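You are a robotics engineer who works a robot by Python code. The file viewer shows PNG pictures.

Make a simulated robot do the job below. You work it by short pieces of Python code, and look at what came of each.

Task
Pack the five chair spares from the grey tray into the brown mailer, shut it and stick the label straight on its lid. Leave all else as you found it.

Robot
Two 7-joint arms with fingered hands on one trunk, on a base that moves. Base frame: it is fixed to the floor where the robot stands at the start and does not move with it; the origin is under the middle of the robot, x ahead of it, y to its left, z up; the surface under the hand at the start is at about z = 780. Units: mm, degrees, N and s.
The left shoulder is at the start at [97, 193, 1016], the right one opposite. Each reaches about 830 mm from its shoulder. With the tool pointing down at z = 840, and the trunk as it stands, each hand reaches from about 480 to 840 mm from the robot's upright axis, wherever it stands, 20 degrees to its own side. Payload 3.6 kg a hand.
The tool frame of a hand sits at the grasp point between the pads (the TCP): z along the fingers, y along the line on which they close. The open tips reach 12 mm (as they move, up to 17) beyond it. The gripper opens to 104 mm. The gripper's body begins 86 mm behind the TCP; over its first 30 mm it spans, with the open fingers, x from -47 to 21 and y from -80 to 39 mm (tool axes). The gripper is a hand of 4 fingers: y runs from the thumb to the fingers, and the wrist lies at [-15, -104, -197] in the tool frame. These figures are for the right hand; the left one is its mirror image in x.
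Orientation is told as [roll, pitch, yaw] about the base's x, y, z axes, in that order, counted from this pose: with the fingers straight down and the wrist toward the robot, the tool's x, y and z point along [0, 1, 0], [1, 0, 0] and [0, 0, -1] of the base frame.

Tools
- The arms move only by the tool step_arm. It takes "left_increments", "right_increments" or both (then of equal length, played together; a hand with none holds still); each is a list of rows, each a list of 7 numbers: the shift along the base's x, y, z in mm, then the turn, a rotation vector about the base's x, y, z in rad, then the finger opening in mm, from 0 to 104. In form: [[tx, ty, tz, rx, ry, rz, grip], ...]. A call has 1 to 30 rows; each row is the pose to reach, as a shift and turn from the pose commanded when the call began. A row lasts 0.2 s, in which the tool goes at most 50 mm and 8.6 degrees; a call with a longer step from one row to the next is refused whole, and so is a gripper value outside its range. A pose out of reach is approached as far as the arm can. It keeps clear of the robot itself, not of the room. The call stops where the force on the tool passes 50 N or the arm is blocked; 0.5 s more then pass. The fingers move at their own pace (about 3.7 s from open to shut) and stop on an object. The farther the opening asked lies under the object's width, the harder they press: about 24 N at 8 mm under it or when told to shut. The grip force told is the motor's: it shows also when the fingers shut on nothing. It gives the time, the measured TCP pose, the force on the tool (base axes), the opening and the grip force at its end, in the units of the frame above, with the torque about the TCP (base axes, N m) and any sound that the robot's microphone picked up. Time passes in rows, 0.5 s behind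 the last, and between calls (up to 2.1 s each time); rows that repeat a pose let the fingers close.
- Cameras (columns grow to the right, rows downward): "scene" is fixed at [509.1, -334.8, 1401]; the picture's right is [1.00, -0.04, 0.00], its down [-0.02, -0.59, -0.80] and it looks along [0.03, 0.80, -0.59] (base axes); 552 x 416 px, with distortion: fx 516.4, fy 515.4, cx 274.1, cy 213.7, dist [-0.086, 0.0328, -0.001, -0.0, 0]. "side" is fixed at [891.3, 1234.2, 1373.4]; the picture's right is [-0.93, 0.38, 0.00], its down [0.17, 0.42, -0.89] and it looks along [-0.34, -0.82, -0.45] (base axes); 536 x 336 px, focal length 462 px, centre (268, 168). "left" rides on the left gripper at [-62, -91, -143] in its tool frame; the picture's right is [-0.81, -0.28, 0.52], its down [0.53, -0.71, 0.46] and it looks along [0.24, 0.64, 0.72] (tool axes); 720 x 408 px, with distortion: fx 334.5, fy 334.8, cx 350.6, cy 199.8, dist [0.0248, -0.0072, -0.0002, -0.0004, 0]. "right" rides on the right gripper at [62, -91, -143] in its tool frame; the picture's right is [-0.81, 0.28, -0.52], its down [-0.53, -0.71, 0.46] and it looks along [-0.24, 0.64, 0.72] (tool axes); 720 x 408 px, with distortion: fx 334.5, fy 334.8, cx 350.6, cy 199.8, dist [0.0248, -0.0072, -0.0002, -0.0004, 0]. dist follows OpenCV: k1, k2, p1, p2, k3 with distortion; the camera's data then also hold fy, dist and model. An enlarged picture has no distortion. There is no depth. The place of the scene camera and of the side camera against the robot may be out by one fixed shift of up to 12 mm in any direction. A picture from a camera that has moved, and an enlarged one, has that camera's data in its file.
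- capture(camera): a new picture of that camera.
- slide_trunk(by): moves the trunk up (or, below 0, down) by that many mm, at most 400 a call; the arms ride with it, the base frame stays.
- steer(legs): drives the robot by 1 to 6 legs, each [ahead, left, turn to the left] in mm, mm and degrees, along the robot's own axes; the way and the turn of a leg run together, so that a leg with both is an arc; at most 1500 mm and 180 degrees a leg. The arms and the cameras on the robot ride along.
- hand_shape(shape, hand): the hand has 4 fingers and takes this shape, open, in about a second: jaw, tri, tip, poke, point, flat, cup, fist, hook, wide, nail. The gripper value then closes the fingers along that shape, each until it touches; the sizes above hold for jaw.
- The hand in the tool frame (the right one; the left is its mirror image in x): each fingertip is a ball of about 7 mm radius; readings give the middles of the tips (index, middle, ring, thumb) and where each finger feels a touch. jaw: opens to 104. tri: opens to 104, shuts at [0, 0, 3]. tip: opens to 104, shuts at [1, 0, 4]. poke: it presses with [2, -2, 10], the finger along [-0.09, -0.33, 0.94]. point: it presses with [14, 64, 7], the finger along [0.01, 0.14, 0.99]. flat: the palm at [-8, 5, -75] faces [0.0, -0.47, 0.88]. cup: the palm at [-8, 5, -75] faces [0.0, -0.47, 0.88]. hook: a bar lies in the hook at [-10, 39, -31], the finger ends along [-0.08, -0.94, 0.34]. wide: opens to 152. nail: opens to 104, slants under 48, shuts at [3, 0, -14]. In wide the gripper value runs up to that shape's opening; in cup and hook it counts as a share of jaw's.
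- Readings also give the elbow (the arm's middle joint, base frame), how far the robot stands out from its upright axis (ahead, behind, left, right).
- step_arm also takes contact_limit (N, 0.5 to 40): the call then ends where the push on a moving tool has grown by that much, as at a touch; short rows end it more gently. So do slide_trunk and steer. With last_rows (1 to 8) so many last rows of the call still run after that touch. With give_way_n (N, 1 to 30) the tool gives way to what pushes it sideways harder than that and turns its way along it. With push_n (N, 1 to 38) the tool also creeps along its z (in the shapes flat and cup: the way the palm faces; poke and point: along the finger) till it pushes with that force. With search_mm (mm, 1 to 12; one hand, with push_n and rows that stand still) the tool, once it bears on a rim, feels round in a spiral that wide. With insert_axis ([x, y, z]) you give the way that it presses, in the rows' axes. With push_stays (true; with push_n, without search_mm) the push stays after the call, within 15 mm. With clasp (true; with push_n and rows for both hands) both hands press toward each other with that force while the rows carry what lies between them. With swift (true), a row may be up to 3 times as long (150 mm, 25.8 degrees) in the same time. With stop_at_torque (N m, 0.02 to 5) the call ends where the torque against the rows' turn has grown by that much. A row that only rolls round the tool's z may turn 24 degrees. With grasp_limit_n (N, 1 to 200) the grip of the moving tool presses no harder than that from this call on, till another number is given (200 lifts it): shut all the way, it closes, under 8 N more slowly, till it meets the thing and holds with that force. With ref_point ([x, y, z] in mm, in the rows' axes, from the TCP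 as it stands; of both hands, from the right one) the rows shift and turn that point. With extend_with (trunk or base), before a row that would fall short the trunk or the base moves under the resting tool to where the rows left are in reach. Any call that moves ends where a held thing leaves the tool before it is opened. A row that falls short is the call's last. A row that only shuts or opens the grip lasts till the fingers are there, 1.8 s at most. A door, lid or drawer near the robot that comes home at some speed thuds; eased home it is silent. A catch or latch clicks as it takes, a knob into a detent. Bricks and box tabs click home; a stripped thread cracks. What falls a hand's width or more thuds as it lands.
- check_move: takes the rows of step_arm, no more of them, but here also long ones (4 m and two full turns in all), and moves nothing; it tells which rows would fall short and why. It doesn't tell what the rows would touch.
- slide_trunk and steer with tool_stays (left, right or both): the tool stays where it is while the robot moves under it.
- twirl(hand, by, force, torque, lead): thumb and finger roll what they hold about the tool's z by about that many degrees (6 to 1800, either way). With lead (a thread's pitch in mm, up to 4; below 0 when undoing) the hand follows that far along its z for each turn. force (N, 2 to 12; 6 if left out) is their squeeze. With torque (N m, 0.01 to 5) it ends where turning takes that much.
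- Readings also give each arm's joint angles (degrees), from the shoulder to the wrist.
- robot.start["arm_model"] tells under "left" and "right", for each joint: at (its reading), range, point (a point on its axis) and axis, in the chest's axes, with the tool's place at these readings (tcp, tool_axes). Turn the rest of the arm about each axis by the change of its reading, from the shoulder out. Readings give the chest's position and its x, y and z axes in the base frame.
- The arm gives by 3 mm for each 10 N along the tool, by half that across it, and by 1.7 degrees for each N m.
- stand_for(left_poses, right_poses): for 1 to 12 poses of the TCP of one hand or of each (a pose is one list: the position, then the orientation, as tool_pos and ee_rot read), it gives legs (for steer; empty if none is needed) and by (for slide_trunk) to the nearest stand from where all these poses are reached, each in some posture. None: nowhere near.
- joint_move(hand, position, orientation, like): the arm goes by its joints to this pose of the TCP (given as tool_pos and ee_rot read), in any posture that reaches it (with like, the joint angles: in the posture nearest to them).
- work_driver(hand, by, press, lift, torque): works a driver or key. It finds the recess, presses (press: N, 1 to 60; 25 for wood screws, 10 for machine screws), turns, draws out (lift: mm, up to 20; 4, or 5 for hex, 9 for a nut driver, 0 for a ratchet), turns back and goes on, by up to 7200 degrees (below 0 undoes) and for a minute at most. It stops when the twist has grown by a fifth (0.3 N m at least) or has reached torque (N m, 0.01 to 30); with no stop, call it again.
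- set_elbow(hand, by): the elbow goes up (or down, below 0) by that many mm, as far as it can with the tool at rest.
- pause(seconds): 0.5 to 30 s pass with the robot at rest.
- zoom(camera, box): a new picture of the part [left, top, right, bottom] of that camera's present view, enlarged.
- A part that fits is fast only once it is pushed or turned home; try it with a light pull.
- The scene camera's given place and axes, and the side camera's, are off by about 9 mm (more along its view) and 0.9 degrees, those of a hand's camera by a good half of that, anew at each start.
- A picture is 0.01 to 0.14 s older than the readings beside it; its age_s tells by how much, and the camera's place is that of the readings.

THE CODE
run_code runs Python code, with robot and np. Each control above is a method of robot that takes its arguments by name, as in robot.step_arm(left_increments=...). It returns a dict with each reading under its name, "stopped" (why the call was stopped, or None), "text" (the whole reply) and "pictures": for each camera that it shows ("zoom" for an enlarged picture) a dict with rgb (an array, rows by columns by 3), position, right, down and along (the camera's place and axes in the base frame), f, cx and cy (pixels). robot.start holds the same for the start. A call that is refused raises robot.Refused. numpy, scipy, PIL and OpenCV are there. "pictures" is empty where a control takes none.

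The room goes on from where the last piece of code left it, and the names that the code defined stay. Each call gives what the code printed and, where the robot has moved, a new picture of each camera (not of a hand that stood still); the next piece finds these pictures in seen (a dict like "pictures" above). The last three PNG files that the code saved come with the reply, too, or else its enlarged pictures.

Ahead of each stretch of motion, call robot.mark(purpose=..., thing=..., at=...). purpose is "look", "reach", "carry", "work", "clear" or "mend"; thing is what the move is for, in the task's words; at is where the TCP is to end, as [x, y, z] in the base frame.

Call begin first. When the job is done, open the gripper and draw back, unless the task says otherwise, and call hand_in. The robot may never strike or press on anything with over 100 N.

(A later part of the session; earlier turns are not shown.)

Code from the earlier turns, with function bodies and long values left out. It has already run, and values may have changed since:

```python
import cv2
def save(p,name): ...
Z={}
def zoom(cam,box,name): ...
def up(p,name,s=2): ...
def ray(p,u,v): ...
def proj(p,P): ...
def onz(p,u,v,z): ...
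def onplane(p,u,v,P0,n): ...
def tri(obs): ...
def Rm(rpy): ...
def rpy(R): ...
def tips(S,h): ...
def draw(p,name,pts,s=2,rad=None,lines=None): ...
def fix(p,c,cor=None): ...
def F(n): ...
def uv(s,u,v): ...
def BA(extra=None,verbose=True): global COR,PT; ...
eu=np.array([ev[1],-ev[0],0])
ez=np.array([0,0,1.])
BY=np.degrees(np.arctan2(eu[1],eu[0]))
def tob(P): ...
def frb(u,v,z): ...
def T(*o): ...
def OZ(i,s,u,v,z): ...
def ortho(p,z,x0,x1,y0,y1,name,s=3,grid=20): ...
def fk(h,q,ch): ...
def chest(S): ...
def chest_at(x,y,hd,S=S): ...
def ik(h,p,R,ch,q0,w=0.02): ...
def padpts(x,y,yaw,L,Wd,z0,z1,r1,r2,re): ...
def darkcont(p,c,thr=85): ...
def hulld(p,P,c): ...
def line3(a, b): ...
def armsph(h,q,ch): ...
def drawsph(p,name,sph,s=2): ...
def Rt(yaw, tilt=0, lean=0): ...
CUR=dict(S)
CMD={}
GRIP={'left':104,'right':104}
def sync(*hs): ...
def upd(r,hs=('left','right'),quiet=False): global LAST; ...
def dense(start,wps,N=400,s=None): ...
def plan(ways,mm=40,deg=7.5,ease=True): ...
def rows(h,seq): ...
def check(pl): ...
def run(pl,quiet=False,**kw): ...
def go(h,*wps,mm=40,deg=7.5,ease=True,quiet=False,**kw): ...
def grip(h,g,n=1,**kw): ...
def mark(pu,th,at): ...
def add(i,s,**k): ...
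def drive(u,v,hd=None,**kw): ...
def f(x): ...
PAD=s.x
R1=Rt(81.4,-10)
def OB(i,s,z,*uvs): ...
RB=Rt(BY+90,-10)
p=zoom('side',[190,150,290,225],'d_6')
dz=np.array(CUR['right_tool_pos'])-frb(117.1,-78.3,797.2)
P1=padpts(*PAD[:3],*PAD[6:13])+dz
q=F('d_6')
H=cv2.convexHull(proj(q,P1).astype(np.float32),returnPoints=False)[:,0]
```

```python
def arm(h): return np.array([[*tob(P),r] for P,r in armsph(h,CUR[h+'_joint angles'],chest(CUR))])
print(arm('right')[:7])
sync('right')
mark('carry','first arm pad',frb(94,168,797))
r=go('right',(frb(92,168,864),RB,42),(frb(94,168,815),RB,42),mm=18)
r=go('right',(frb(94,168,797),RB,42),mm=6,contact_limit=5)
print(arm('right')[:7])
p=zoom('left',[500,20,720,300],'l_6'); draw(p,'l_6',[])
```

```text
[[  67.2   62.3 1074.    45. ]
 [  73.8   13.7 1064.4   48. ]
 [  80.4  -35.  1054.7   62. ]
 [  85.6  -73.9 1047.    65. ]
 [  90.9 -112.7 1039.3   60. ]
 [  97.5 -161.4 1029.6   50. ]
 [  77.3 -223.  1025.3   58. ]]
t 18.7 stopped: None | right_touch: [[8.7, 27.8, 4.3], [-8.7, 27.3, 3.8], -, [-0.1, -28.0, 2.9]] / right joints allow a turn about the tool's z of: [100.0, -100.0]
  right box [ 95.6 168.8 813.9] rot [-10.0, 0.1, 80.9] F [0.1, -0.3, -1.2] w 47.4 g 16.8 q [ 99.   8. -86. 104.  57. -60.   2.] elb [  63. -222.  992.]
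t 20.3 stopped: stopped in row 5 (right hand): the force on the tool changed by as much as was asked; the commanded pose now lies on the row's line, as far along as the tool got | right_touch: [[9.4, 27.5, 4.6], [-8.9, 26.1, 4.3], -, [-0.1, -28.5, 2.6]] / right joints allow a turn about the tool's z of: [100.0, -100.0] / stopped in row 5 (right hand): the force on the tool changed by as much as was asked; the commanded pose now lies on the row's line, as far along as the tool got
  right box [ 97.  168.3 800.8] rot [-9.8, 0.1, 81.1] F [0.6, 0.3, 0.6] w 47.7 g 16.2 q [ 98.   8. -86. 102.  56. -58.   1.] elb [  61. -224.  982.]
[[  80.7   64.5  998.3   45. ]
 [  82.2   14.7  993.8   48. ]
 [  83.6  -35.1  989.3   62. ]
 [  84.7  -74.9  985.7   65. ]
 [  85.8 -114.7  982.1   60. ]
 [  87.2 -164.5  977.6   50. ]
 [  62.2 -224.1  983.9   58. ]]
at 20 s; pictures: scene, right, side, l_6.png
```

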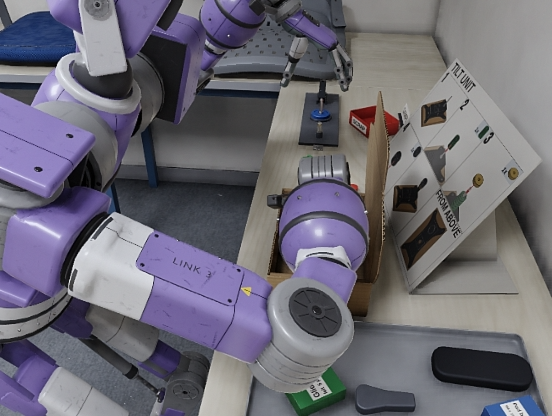

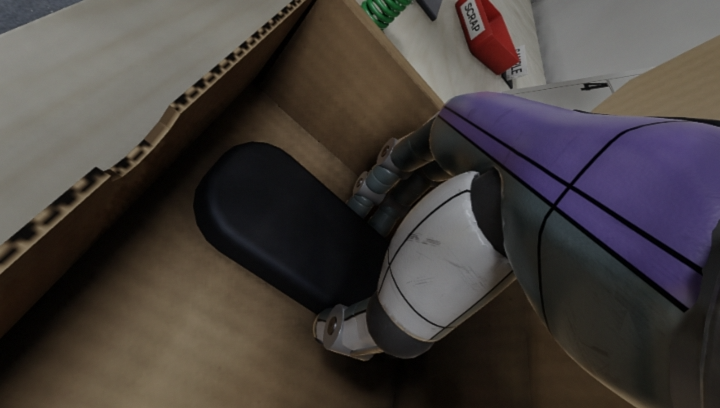

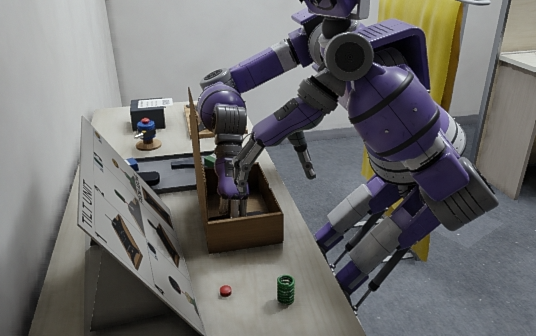

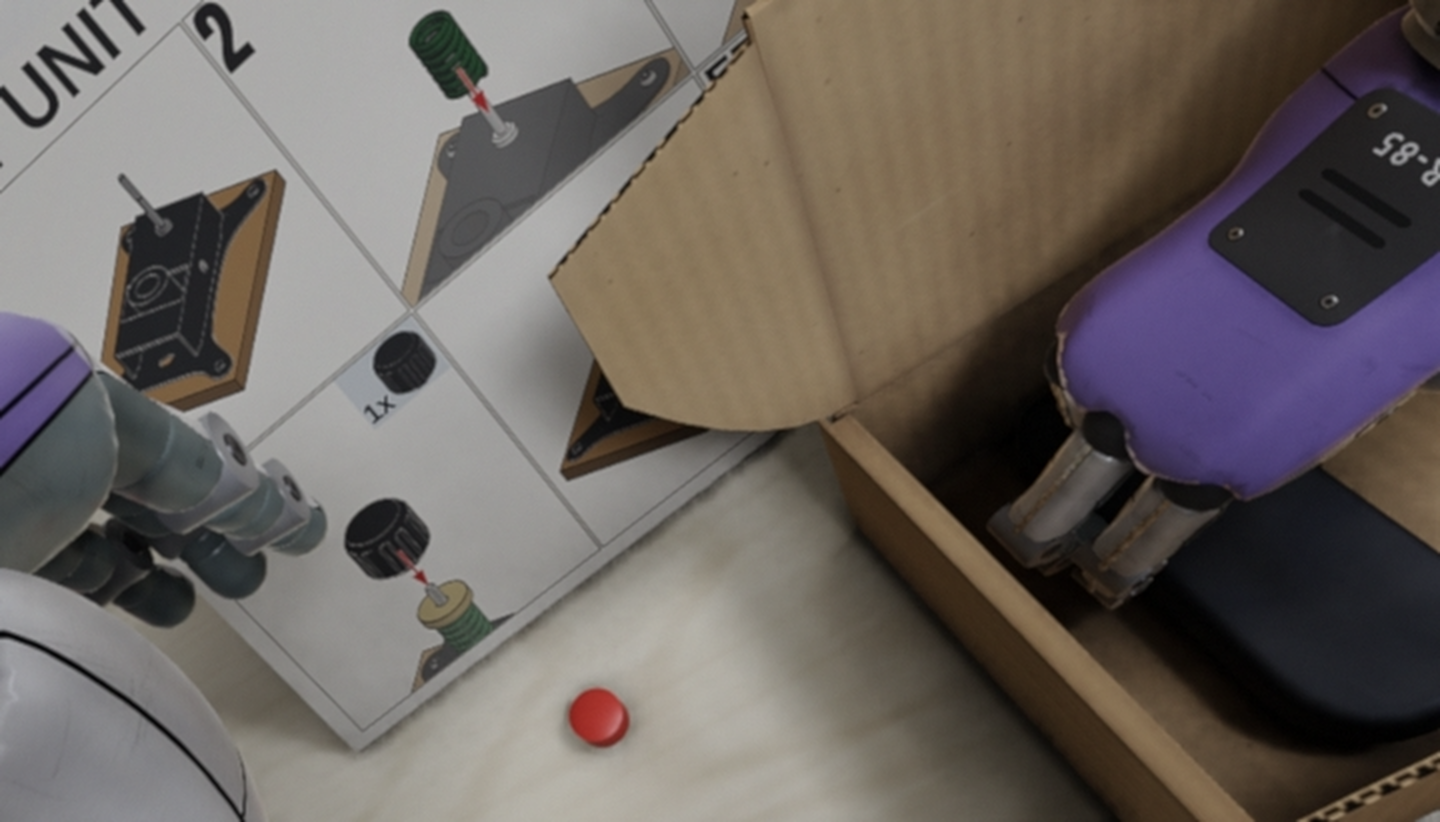

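```python
def upd(r,hs=('left','right'),quiet=False):
    global LAST
    for k in [k for k in CUR if 'touch' in k or 'mean' in k]: del CUR[k]
    LAST=r; CUR.update({k:v for k,v in r.items() if k!='pictures'})
    known=('t:','left_','right_','trunk','robot x','stands','chest','stopped in','left joints allow','right joints allow')
    ex=' / '.join(l for l in r['text'].split('\n') if not l.startswith(known) or 'touch' in l)
    print('t',r.get('t'),'stopped:',(r.get('stopped') or '-')[:110],'|',ex)
    for h in ([] if quiet and not r.get('stopped') else hs):
        print(' ',h,'box',tob(CUR[h+'_tool_pos']),'rot',CUR[h+'_ee_rot'],'F',CUR.get(h+'_mean force',CUR[h+'_ft_force']),'w',CUR[h+'_gripper_width'],'g',CUR[h+'_grasp_force'],'q',np.round(CUR[h+'_joint angles']).astype(int).tolist(),'elb',tob(CUR[h+'_elbow']).round().astype(int).tolist())
    return r
mark('clear','first arm pad',frb(88,165,890))
r=run({'right':[(frb(96,168,799),RB,60),(frb(96,168,799),RB,68)]})
R2=Rt(77.5,-10)
mark('reach','second arm pad',frb(322,-99,797))
r=go('right',(frb(94,168,835),RB,68),(frb(82,140,890),RB,70),(frb(78,-20,900),RB,72),(frb(92,-140,893),RB,72),(frb(220,-150,870),R2,72),(frb(305,-105,845),R2,72),(frb(321,-99,820),R2,72),mm=40)
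print(tob(tips(CUR,'right')))
p=zoom('right',[150,110,480,400],'r_7')
def hull(q,P): H=cv2.convexHull(proj(q,P).astype(np.float32),returnPoints=False)[:,0]; return P[np.r_[H,H[0]]]
P2=padpts(*PAD[3:6],*PAD[6:13]); q=F('r_7'); draw(q,'r_7',tips(CUR,'right'),rad=7,lines=[hull(q,P2),[PT[k] for k in ['b4','b1','b2','b3']]])
p=zoom('scene',[255,180,405,320],'s_7')
```

```text
t 21.9 stopped: - | 
  right box [ 95.9 167.2 801. ] rot [-10.4, 0.0, 80.5] F [0.0, -0.4, -0.3] w 69.9 g 0.0 q [98, 8, -86, 103, 55, -59, 2] elb [59, -226, 979]
t 26.0 stopped: - | 
  right box [319.2 -99.9 821.4] rot [-10.1, -0.2, 77.3] F [-0.7, 0.7, 0.0] w 72.7 g 0.1 q [102, 31, -71, 69, 97, -62, -61] elb [39, -344, 1018]
[[ 313.6  -56.8  815.4]
 [ 331.1  -57.5  819. ]
 [ 333.2 -107.9  881.4]
 [ 317.1 -142.9  818.5]]
at 26 s; pictures: scene, right, side, r_7.png, s_7.png
```

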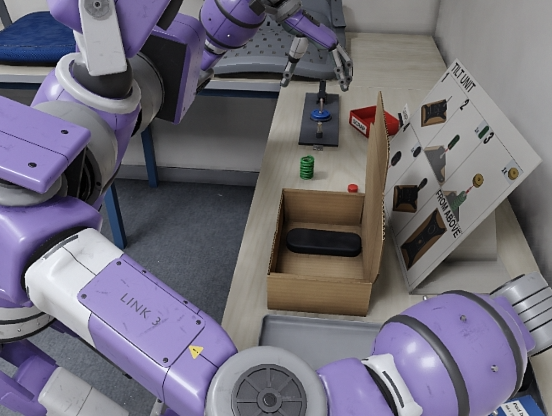

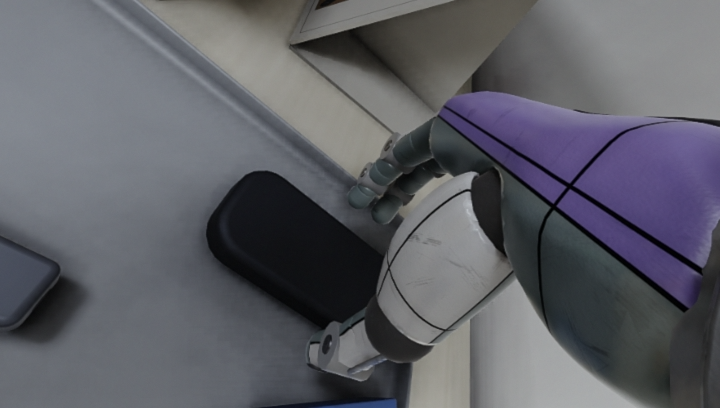

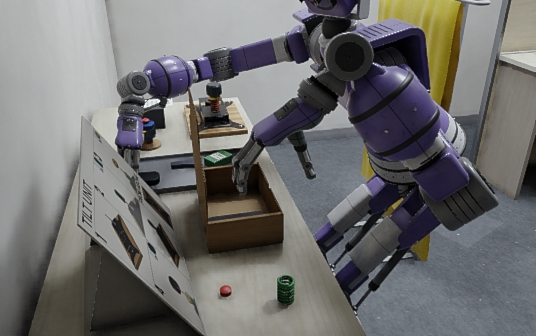

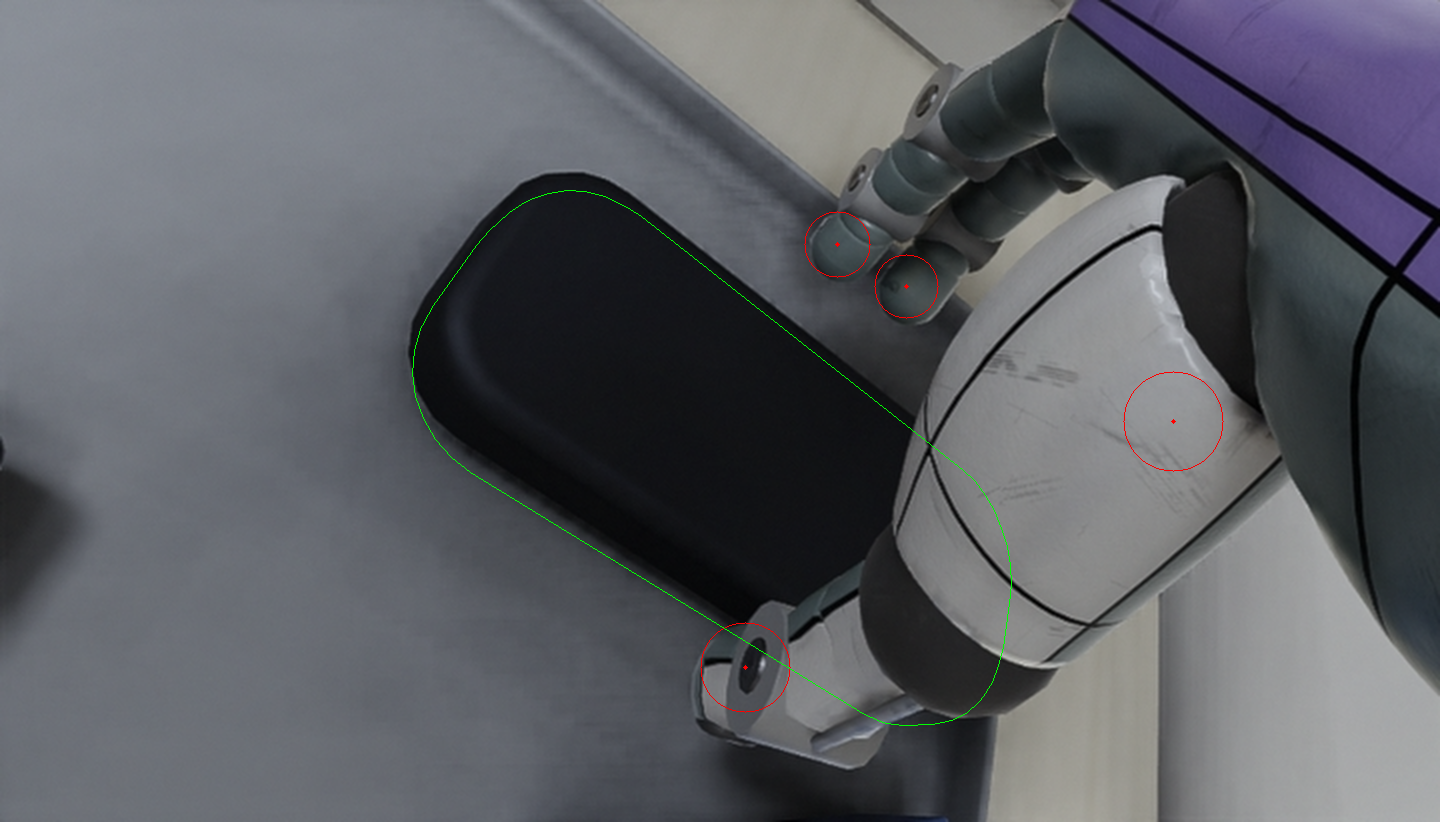

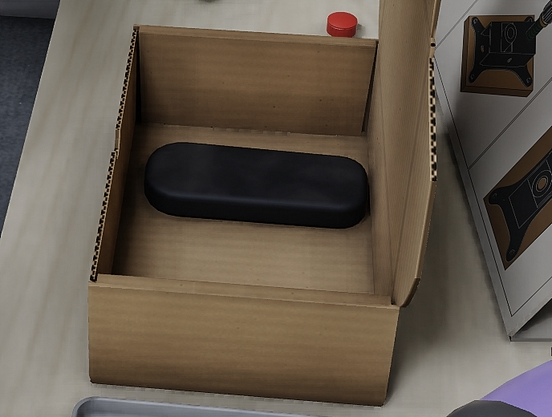

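```python
r=go('right',(frb(323,-96,797),R2,72),mm=10,contact_limit=6)
r=grip('right',42)
G2=tob(CUR['right_tool_pos'])
if CUR['right_grasp_force']>8:
    mark('carry','second arm pad',frb(86,82,798))
    r=go('right',(frb(320,-98,825),R2,42),(frb(230,-140,862),R2,42),(frb(88,-128,892),RB,42),(frb(72,-40,900),RB,42),(frb(76,55,895),RB,42),(frb(82,82,877),RB,42),mm=38)
    p=zoom('side',[190,140,290,215],'d_8')
    c=np.array(CUR['right_tool_pos']); P=padpts(*(c+eu*(323-G2[0]))[:2],BY+180,138,57.4,c[2]-15,c[2]+4.5,25,18,5); q=F('d_8')
    draw(q,'d_8',[],s=2,lines=[hull(q,P),[frb(158,8,855),frb(158,239,855),frb(4.5,239,855),frb(4.5,8,855),frb(158,8,855)]])
    print(tob(P).min(0),tob(P).max(0))
```

```text
t 27.4 stopped: - | 
  right box [321.3 -94.5 798.4] rot [-10.2, -0.2, 77.3] F [0.7, -0.4, -0.1] w 72.7 g 0.1 q [100, 29, -71, 66, 96, -61, -64] elb [42, -336, 1008]
t 28.7 stopped: - | right_touch: [[9.1, 27.2, 5.4], [-8.8, 27.3, 4.7], -, [-0.6, -28.7, 3.6]]
  right box [321.1 -94.3 798.6] rot [-10.2, -0.3, 77.3] F [0.0, 0.03, 0.13] w 46.4 g 20.7 q [100, 29, -71, 66, 96, -61, -63] elb [42, -336, 1008]
t 32.1 stopped: - | right_touch: [[8.3, 26.4, 4.2], [-9.3, 25.5, 3.5], -, [0.0, -29.5, 2.7]]
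  right box [ 82.5  81.9 877.8] rot [-9.7, -0.2, 80.4] F [0.3, -0.6, -1.4] w 47.4 g 15.5 q [103, 23, -78, 122, 65, -66, 3] elb [56, -306, 1015]
[ 15.4  53.2 862.8] [153.4 110.6 882.3]
at 32 s; pictures: scene, right, side, d_8.png
```

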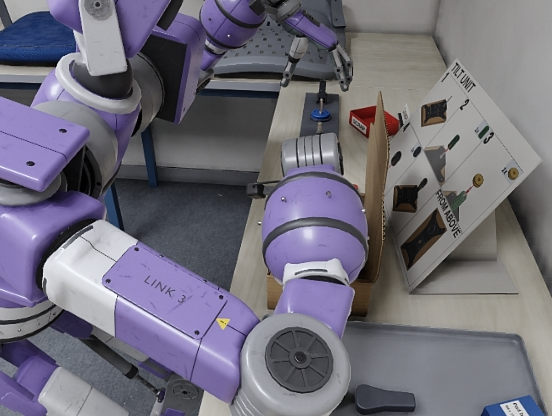

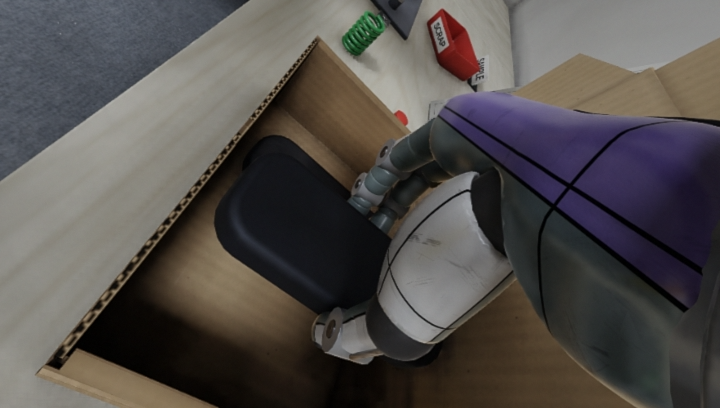

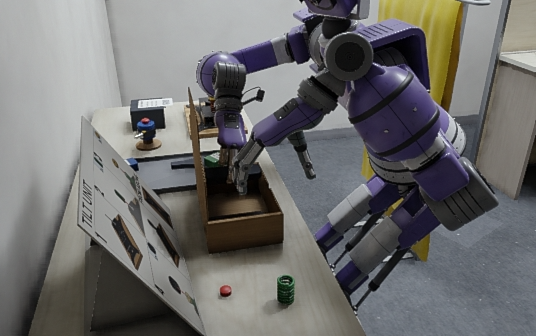

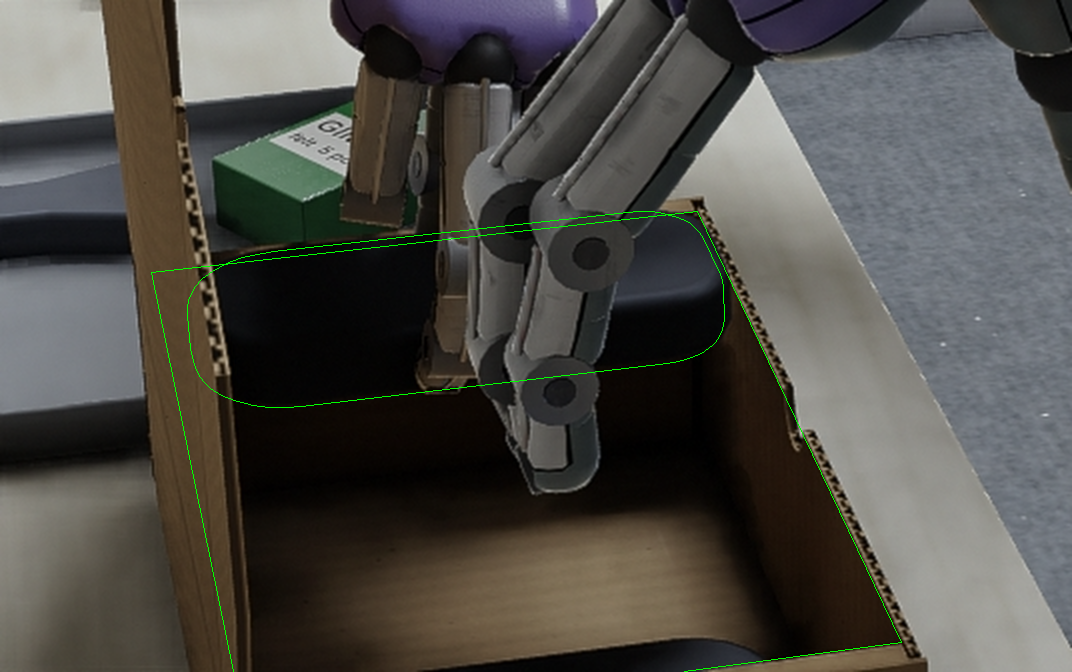

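```python
p=zoom('scene',[340,360,440,416],'s_lev'); ortho(F('s_lev'),798,620,740,30,110,'o1',s=7,grid=10)
r=go('right',(frb(83.5,83,812),RB,42),mm=20,quiet=True)
r=go('right',(frb(83.5,83,797),RB,42),mm=6,contact_limit=5)
mark('clear','second arm pad',frb(82,83,890))
r=grip('right',66)
p=zoom('right',[100,30,480,400],'r_8')
```

```text
t 33.5 stopped: - | right_touch: [[8.9, 26.2, 3.6], [-8.7, 25.7, 3.5], -, [-1.1, -30.0, 3.6]]
t 34.7 stopped: - | right_touch: [[8.6, 25.9, 3.9], [-9.1, 26.8, 4.0], -, [-0.6, -29.8, 2.4]]
  right box [ 83.1  81.8 797.5] rot [-9.8, -0.2, 80.4] F [0.6, -0.5, -0.5] w 47.2 g 15.6 q [95, 24, -85, 118, 55, -59, 0] elb [37, -311, 978]
t 36.2 stopped: - | right_touch: [-, [-7.6, 58.3, -4.2], -, -]
  right box [ 82.3  82.  797.5] rot [-9.9, -0.2, 80.4] F [0.08, -0.24, -0.13] w 65.9 g 0.1 q [95, 24, -85, 118, 55, -59, 0] elb [39, -310, 975]
at 36 s; pictures: scene, right, side, s_lev.png, o1.png, r_8.png
```

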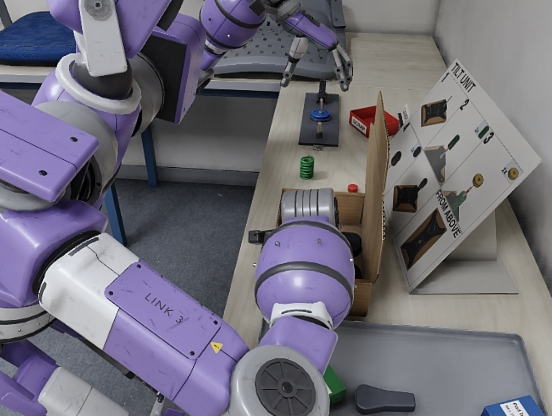

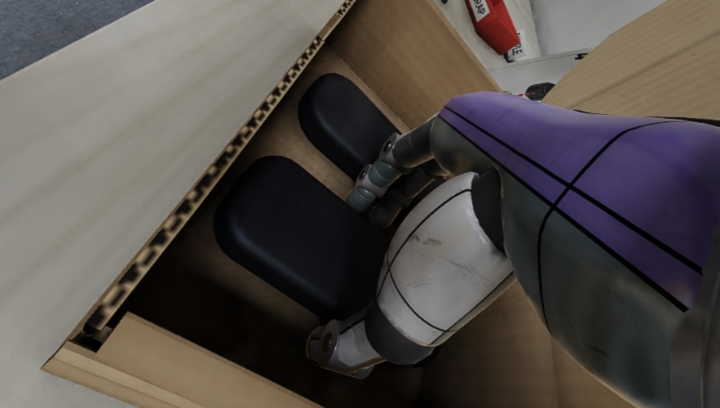

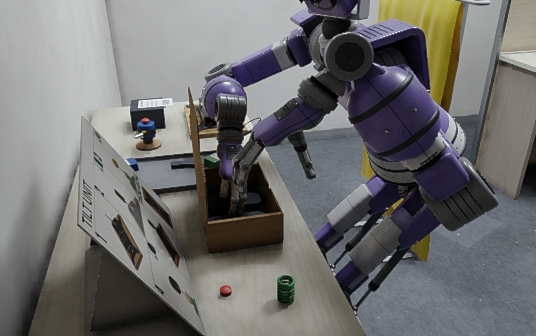

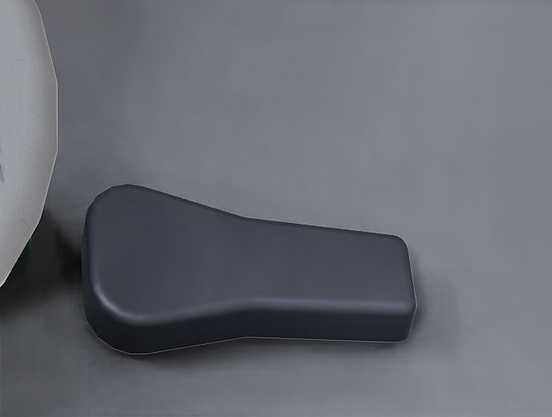

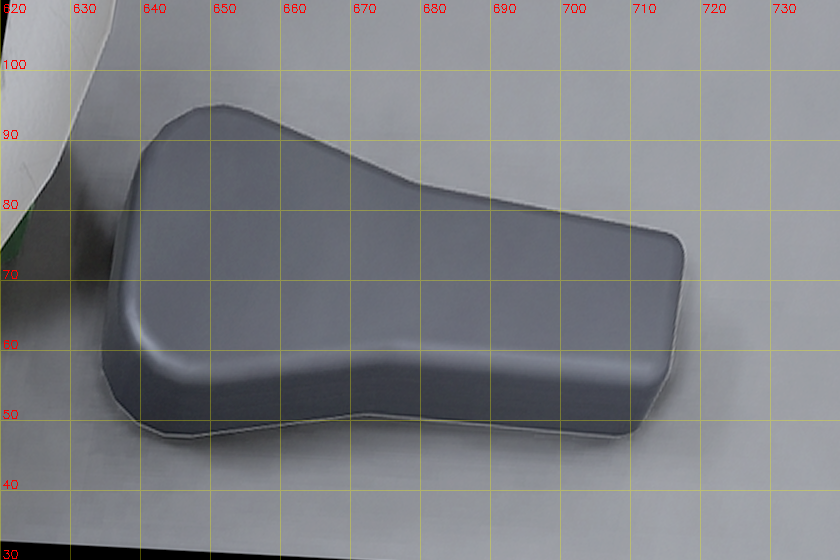

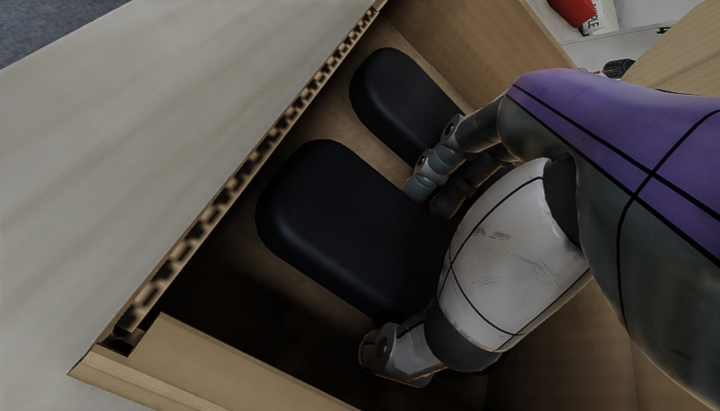

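```python
RL=Rt(84,-10); PL=np.array([680,70.5,796.]); b=tob(PL); print(b)
mark('reach','lever paddle',PL)
GRIP['right']=62
r=go('right',(frb(83,81,835),RB,62),(frb(80,62,888),RB,55),(frb(80,-40,897),RB,46),(frb(100,-135,880),RL,46),(frb(b[0]-8,b[1],840),RL,46),(frb(b[0],b[1],814),RL,46),mm=38)
print(tob(tips(CUR,'right')))
p=zoom('right',[150,110,480,400],'r_9'); q=F('r_9')
draw(q,'r_9',tips(CUR,'right')-[0,0,12],rad=7,s=1.5)
```

```text
[ 183.2 -164.7  796. ]
t 39.3 stopped: - | 
  right box [ 183.8 -165.5  814.1] rot [-9.9, -0.1, 83.9] F [0.1, -0.3, -0.3] w 46.0 g 0.0 q [94, 57, -72, 105, 99, -58, -58] elb [-53, -455, 1026]
[[ 174.  -136.7  809.2]
 [ 191.8 -134.9  811.6]
 [ 198.8 -172.1  871.6]
 [ 185.5 -197.   810.9]]
at 39 s; pictures: scene, right, side, r_9.png
```

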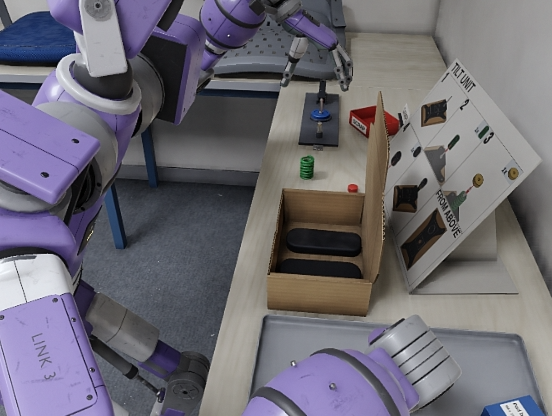

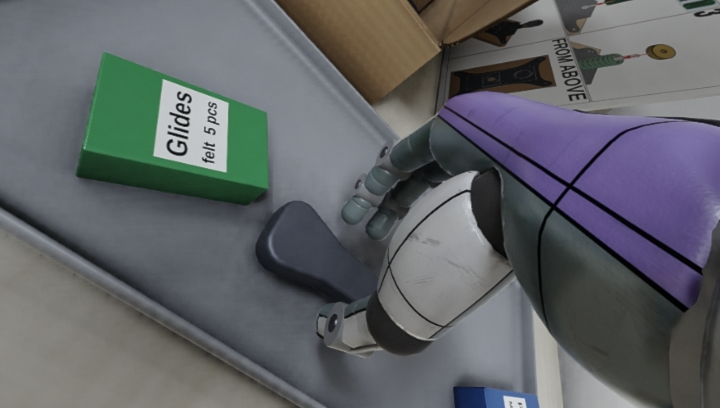

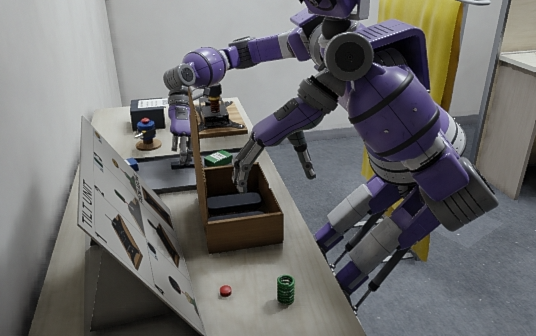

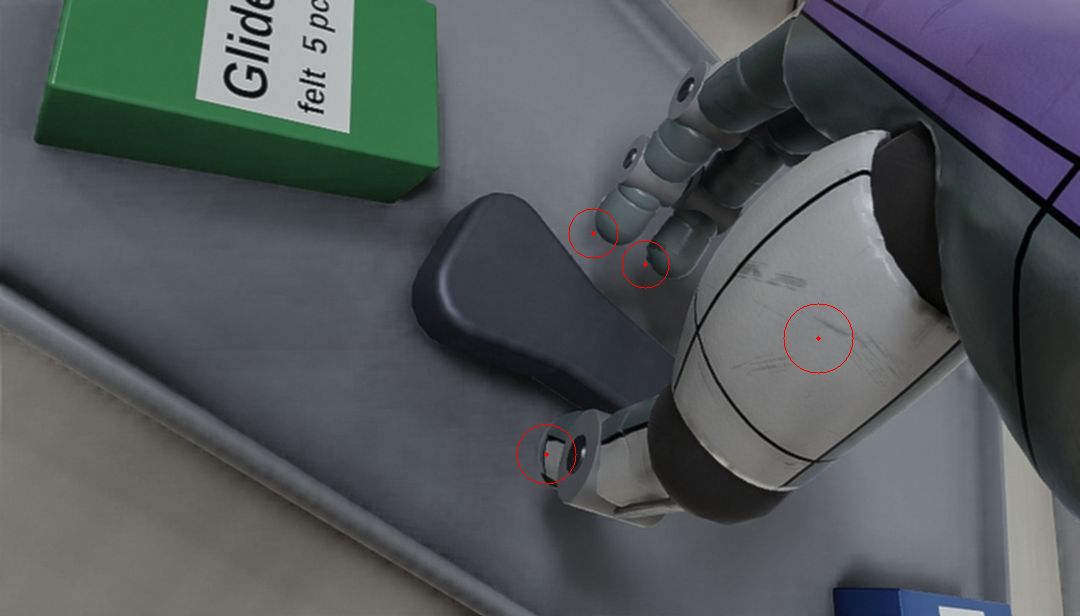

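```python
Z['r_9f']=seen['right']
print('green',OB('r_9f',1,806,(104,53),(267,111),(268,190),(82,149)),'blue',OB('r_9f',1,806,(483,387)))
r=go('right',(PL+[0,0,.5],RL,40),mm=9,contact_limit=6)
r=grip('right',10)
zg=CUR['right_tool_pos'][2]
if CUR['right_grasp_force']>8:
    mark('carry','lever paddle',frb(95,82,zg+19))
    r=go('right',(PL+[-3,0,30],RL,10),(frb(92,-128,888),RB,10),(frb(80,-40,898),RB,10),(frb(86,58,893),RB,10),(frb(95,82,865),RB,10),(frb(95,82,zg+30),RB,10),mm=38)
    if not r['stopped']: r=go('right',(frb(95,82,zg+18),RB,10),mm=6,contact_limit=4)
```

```text
green [[  43.6 -159.8  806. ]
 [ 102.8 -120.6  806. ]
 [ 127.8 -160.6  806. ]
 [  67.3 -197.7  806. ]] blue [[ 311.  -171.9  806. ]]
t 40.4 stopped: - | right_touch: [[12.6, 27.6, 11.2], -, -, -]
  right box [ 180.8 -165.3  798.4] rot [-9.9, -0.1, 83.8] F [-0.5, -0.1, 2.2] w 40.3 g 0.1 q [92, 56, -72, 104, 98, -57, -60] elb [-55, -453, 1021]
t 41.7 stopped: - | right_touch: [[9.8, 17.2, 5.9], [-8.7, 13.7, 4.2], -, [0.5, -17.0, 3.2]]
  right box [ 180.8 -165.1  798.6] rot [-9.9, -0.1, 83.8] F [0.03, 0.2, 1.76] w 23.2 g 24.3 q [92, 56, -72, 104, 98, -57, -60] elb [-55, -453, 1021]
t 44.6 stopped: - | right_touch: [[10.0, 16.2, 3.5], [-9.5, 14.0, 4.6], -, [1.6, -17.0, 3.0]]
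  right box [ 93.4  81.2 829.2] rot [-10.1, -0.5, 80.5] F [-0.4, -0.5, 0.0] w 22.7 g 24.0 q [99, 24, -83, 118, 60, -60, -1] elb [46, -308, 996]
t 45.7 stopped: - | right_touch: [[10.1, 14.9, 4.5], [-6.6, 14.8, 3.9], -, [1.1, -17.4, 2.6]]
  right box [ 92.5  82.7 817. ] rot [-10.1, -0.5, 80.5] F [0.2, 0.6, -0.3] w 22.3 g 23.7 q [98, 24, -83, 117, 59, -59, -1] elb [44, -312, 990]
at 46 s; pictures: scene, right, side
```

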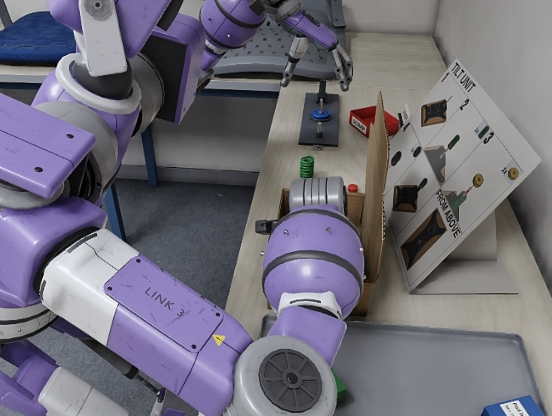

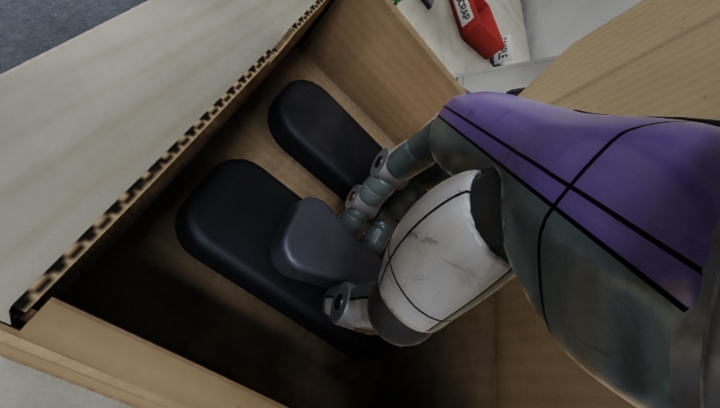

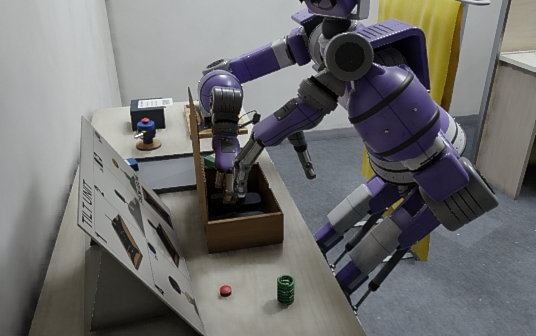

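```python
mark('clear','lever paddle',frb(88,70,890))
r=grip('right',44,quiet=True)
RBl=Rt(101,-18); PB=frb(348,-178,799)
mark('reach','box of pad bolts',PB)
pl=plan({'right':[(frb(93,82,850),RB,50),(frb(84,55,892),RB,54),(frb(80,-40,898),RB,54),(frb(100,-140,890),Rt(85,-12),54),(frb(240,-178,868),Rt(96,-16),54),(PB-eu*12+ez*48,RBl,54),(PB+ez*26,RBl,54)]},mm=40)
check(pl); r=run(pl)
print(tob(tips(CUR,'right')))
p=zoom('right',[190,130,460,400],'r_10'); q=F('r_10')
draw(q,'r_10',tips(CUR,'right')-[0,0,24],rad=7,s=1.5)
```

```text
t 47.2 stopped: - | 
15 rows: every row is in reach
right fingertips at the last pose, as now bent (base frame): [[827.0, 58.0, 820.0], [843.0, 61.0, 825.0], [847.0, 25.0, 887.0], [846.0, 2.0, 823.0]]
t 50.8 stopped: - | 
  right box [ 349.5 -178.5  827.3] rot [-18.1, -0.4, 100.8] F [-0.3, -0.5, -0.2] w 52.3 g 0.1 q [105, 26, -67, 42, 109, -80, -109] elb [55, -329, 1036]
[[ 331.  -149.   820.5]
 [ 347.1 -143.6  826.6]
 [ 357.6 -182.5  888.2]
 [ 361.9 -210.2  824.5]]
at 51 s; pictures: scene, right, side, r_10.png
```

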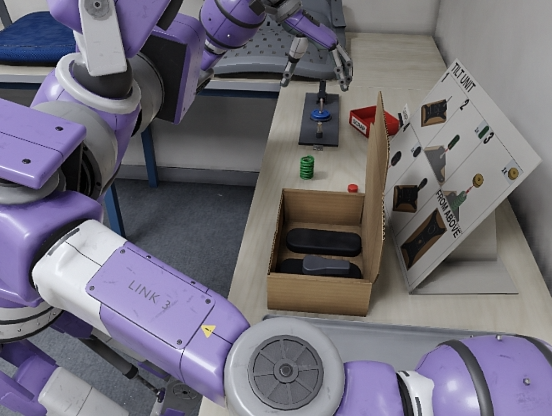

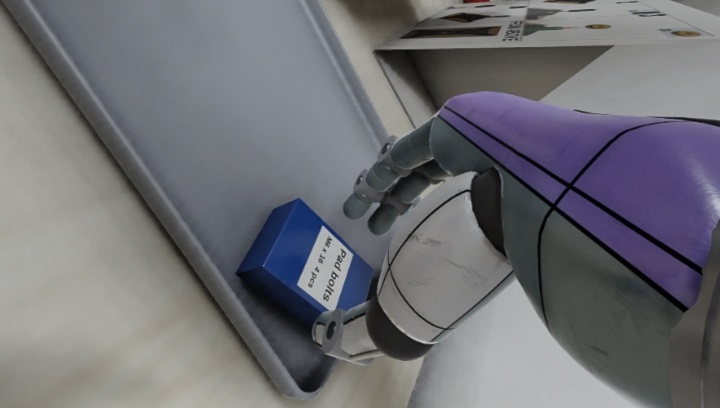

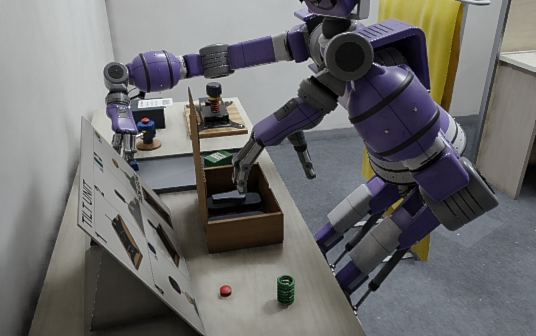

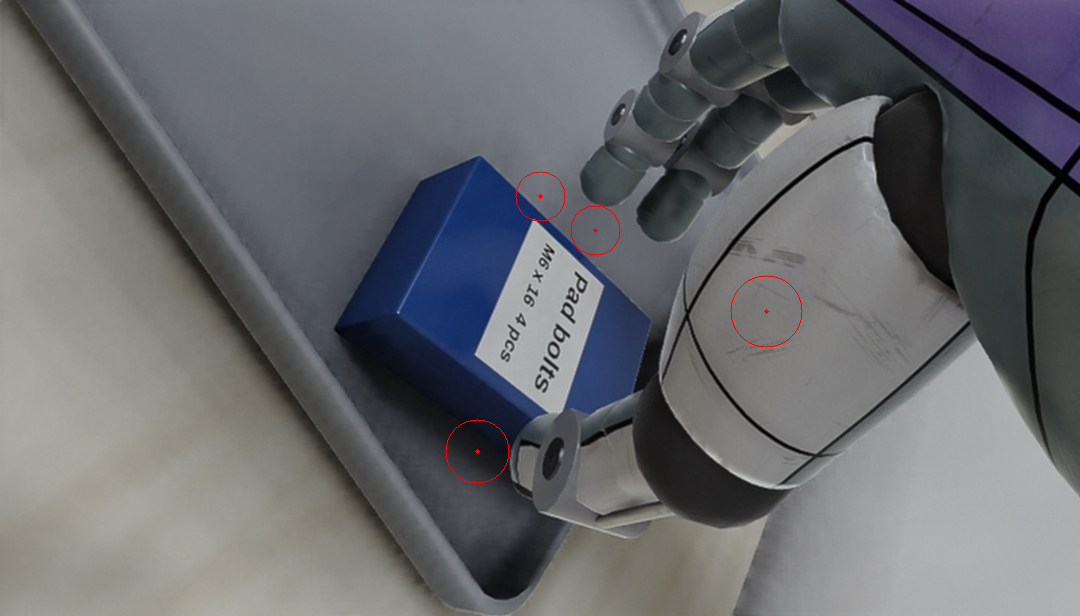

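```python
c=OB('r_10',1.5,806,(480,156),(651,320),(398,313)); print(c); cb=(c[1]+c[2])/2; print(cb)
off=np.array(CUR['right_tool_pos'])-CMD['right'][0]
PB=frb(cb[0]-1,cb[1]+1,800)-off*[1,1,.5]
r=go('right',(PB+ez*14,RBl,54),(PB,RBl,54),mm=10,contact_limit=6)
r=grip('right',32)
g=tob(CUR['right_tool_pos']); zg=g[2]; du=(cb-g)[:2]@[.938,.345]; print(du)
RB2=Rt(BY+90,-18); ut=118-du
if CUR['right_grasp_force']>8:
    mark('carry','box of pad bolts',frb(ut,168,zg+19))
    r=go('right',(PB+ez*32-eu*3,RBl,32),(frb(230,-172,868),Rt(92,-18),32),(frb(104,-130,895),RB2,32),(frb(92,-30,902),RB2,32),(frb(102,130,895),RB2,32),(frb(ut-2,168,865),RB2,32),(frb(ut,168,zg+30),RB2,32),mm=40)
    if not r['stopped']: r=go('right',(frb(ut,168,zg+17.5),RB2,32),mm=6,contact_limit=4)
    p=zoom('left',[500,20,720,300],'l_6')
```

```text
[[ 310.6 -169.5  806. ]
 [ 376.3 -146.4  806. ]
 [ 325.7 -211.2  806. ]]
[ 351.  -178.8  806. ]
t 52.2 stopped: - | 
  right box [ 346.4 -178.1  799.3] rot [-18.1, -0.3, 100.8] F [-0.3, 0.8, 1.2] w 52.3 g 0.1 q [103, 26, -66, 40, 108, -78, -111] elb [54, -323, 1021]
t 53.5 stopped: - | right_touch: [[9.5, 21.1, 3.9], [-8.5, 21.7, 3.9], -, [-0.2, -22.4, 3.2]]
  right box [ 346.5 -177.9  799.8] rot [-18.2, -0.3, 100.9] F [-0.2, -0.08, 0.11] w 36.0 g 18.6 q [103, 26, -66, 40, 108, -78, -111] elb [50, -319, 1023]
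3.8871997335786848
t 57.6 stopped: - | right_touch: [[8.6, 21.4, 3.6], [-8.8, 20.9, 3.5], -, [-0.7, -23.8, 2.9]]
  right box [111.4 167.6 833.3] rot [-18.0, -0.3, 80.7] F [-0.3, -0.5, -0.8] w 36.9 g 15.2 q [99, 8, -84, 106, 49, -63, 3] elb [61, -223, 992]
t 58.9 stopped: - | right_touch: [[9.2, 21.0, 4.5], [-8.5, 21.7, 4.0], -, [-0.1, -23.7, 2.6]]
  right box [113.1 167.9 818.3] rot [-18.1, -0.5, 80.7] F [0.2, 0.5, 1.6] w 37.0 g 13.8 q [98, 8, -86, 106, 48, -61, 3] elb [60, -225, 985]
at 59 s; pictures: scene, right, side, l_6.png
```

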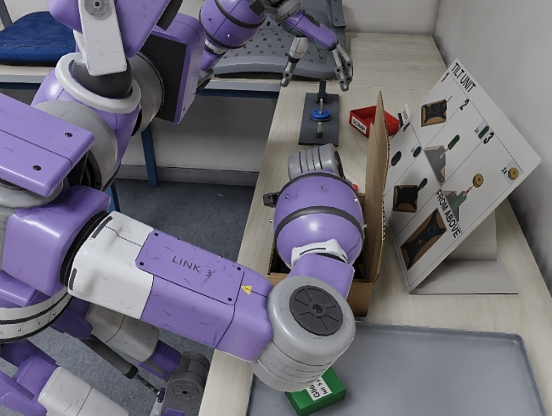

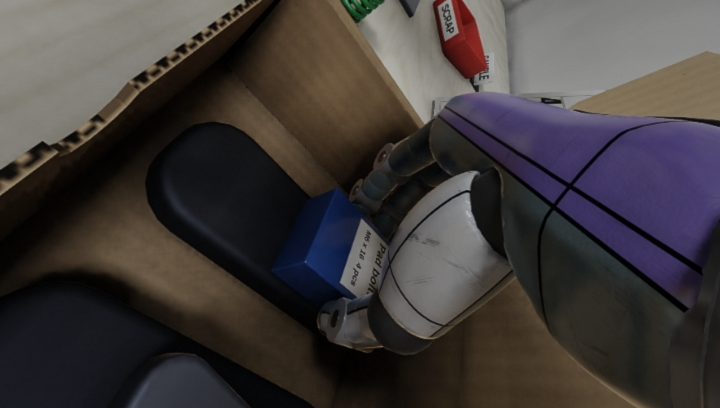

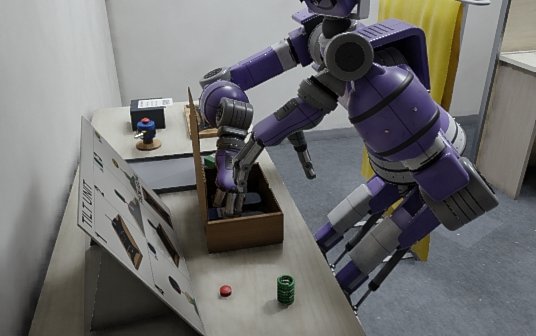

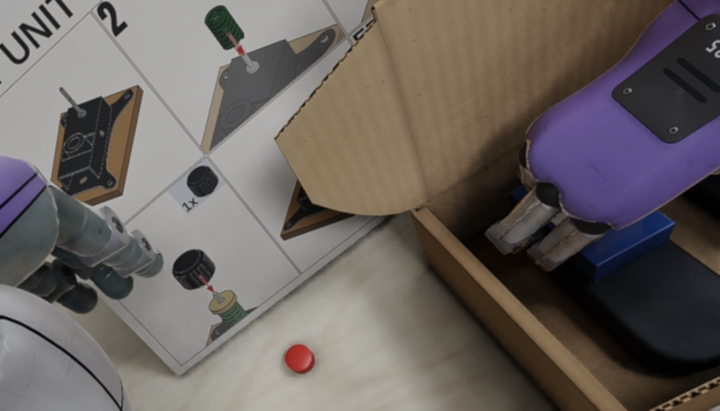

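```python
PG=frb(85.5,-159.7,799)
for tl,ln in [(0,0),(0,8),(0,-8)]:
    RG=Rt(23.4,tl,ln); q,e=ik('right',PG,RG,chest(CUR),[95,55,-78,125,70,-55,10]); print(tl,ln,q,e,tob(fk('right',q,chest(CUR))[2][[3,5]]))
RG=Rt(23.4,0,6)
pl=plan({'right':[(frb(110,168,852),RB2,58),(frb(92,130,893),Rt(80,-12),70),(frb(82,-20,900),Rt(70,-6),82),(frb(84,-130,885),Rt(42,-2,4),82),(PG+ez*55,RG,82),(PG+ez*24,RG,82)]},mm=40)
check(pl)
```

```text
0 0 [ 82.   68.8 -74.9 140.5  38.4 -58.2  45.4] 0.018203090921303858 [[-117.8 -488.7 1026.7]
 [   5.4 -228.5  996.2]]
0 8 [ 88.4  63.9 -76.8 137.1  48.5 -66.5  42.6] 0.013329261894453243 [[ -90.1 -476.4 1026.1]
 [  29.4 -213.2 1008.8]]
0 -8 [ 74.5  73.1 -73.2 142.6  25.7 -49.2  50.5] 0.02705933264665356 [[-143.8 -498.1 1029.5]
 [ -16.9 -242.7  979.8]]
15 rows: every row is in reach
right fingertips at the last pose, as now bent (base frame): [[602.0, 109.0, 817.0], [609.0, 92.0, 817.0], [595.0, 69.0, 890.0], [556.0, 79.0, 824.0]]
at 59 s; pictures: scene, side
```

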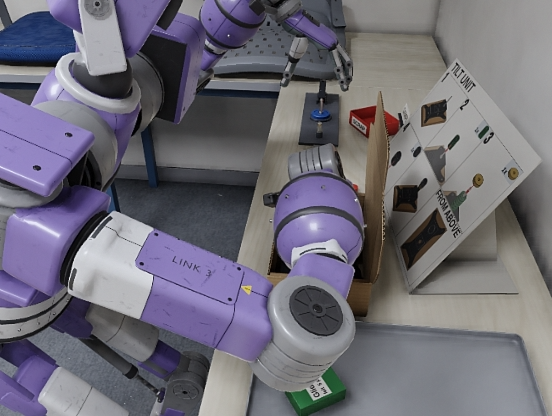

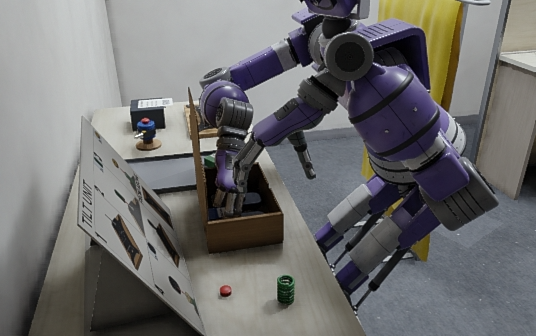

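```python
mark('clear','box of pad bolts',frb(92,130,893))
r=grip('right',56,quiet=True)
RG=Rt(23.4,0,1)
mark('reach','box of glides',PG)
pl=plan({'right':[(frb(110,168,852),RB2,60),(frb(92,130,893),Rt(80,-12),72),(frb(82,-20,900),Rt(70,-6),82),(frb(84,-130,885),Rt(44,-2,4),82),(PG+ez*55,Rt(27,0,3),82),(PG+ez*24,RG,82)]},mm=40)
r=run(pl)
print(tob(tips(CUR,'right')))
p=zoom('right',[190,130,460,400],'r_11'); q=F('r_11')
draw(q,'r_11',tips(CUR,'right')-[0,0,16],rad=7,s=1)
```

```text
t 60.3 stopped: - | 
t 63.6 stopped: - | 
  right box [  83.5 -157.6  824. ] rot [-0.2, 0.7, 23.0] F [0.4, 0.9, 0.0] w 82.6 g 0.1 q [83, 68, -70, 143, 44, -63, 45] elb [-115, -489, 1029]
[[ 118.1 -125.6  819.8]
 [ 129.6 -139.3  818.9]
 [  91.8 -182.   880.5]
 [  41.8 -183.3  821.2]]
at 64 s; pictures: scene, right, side, r_11.png
```

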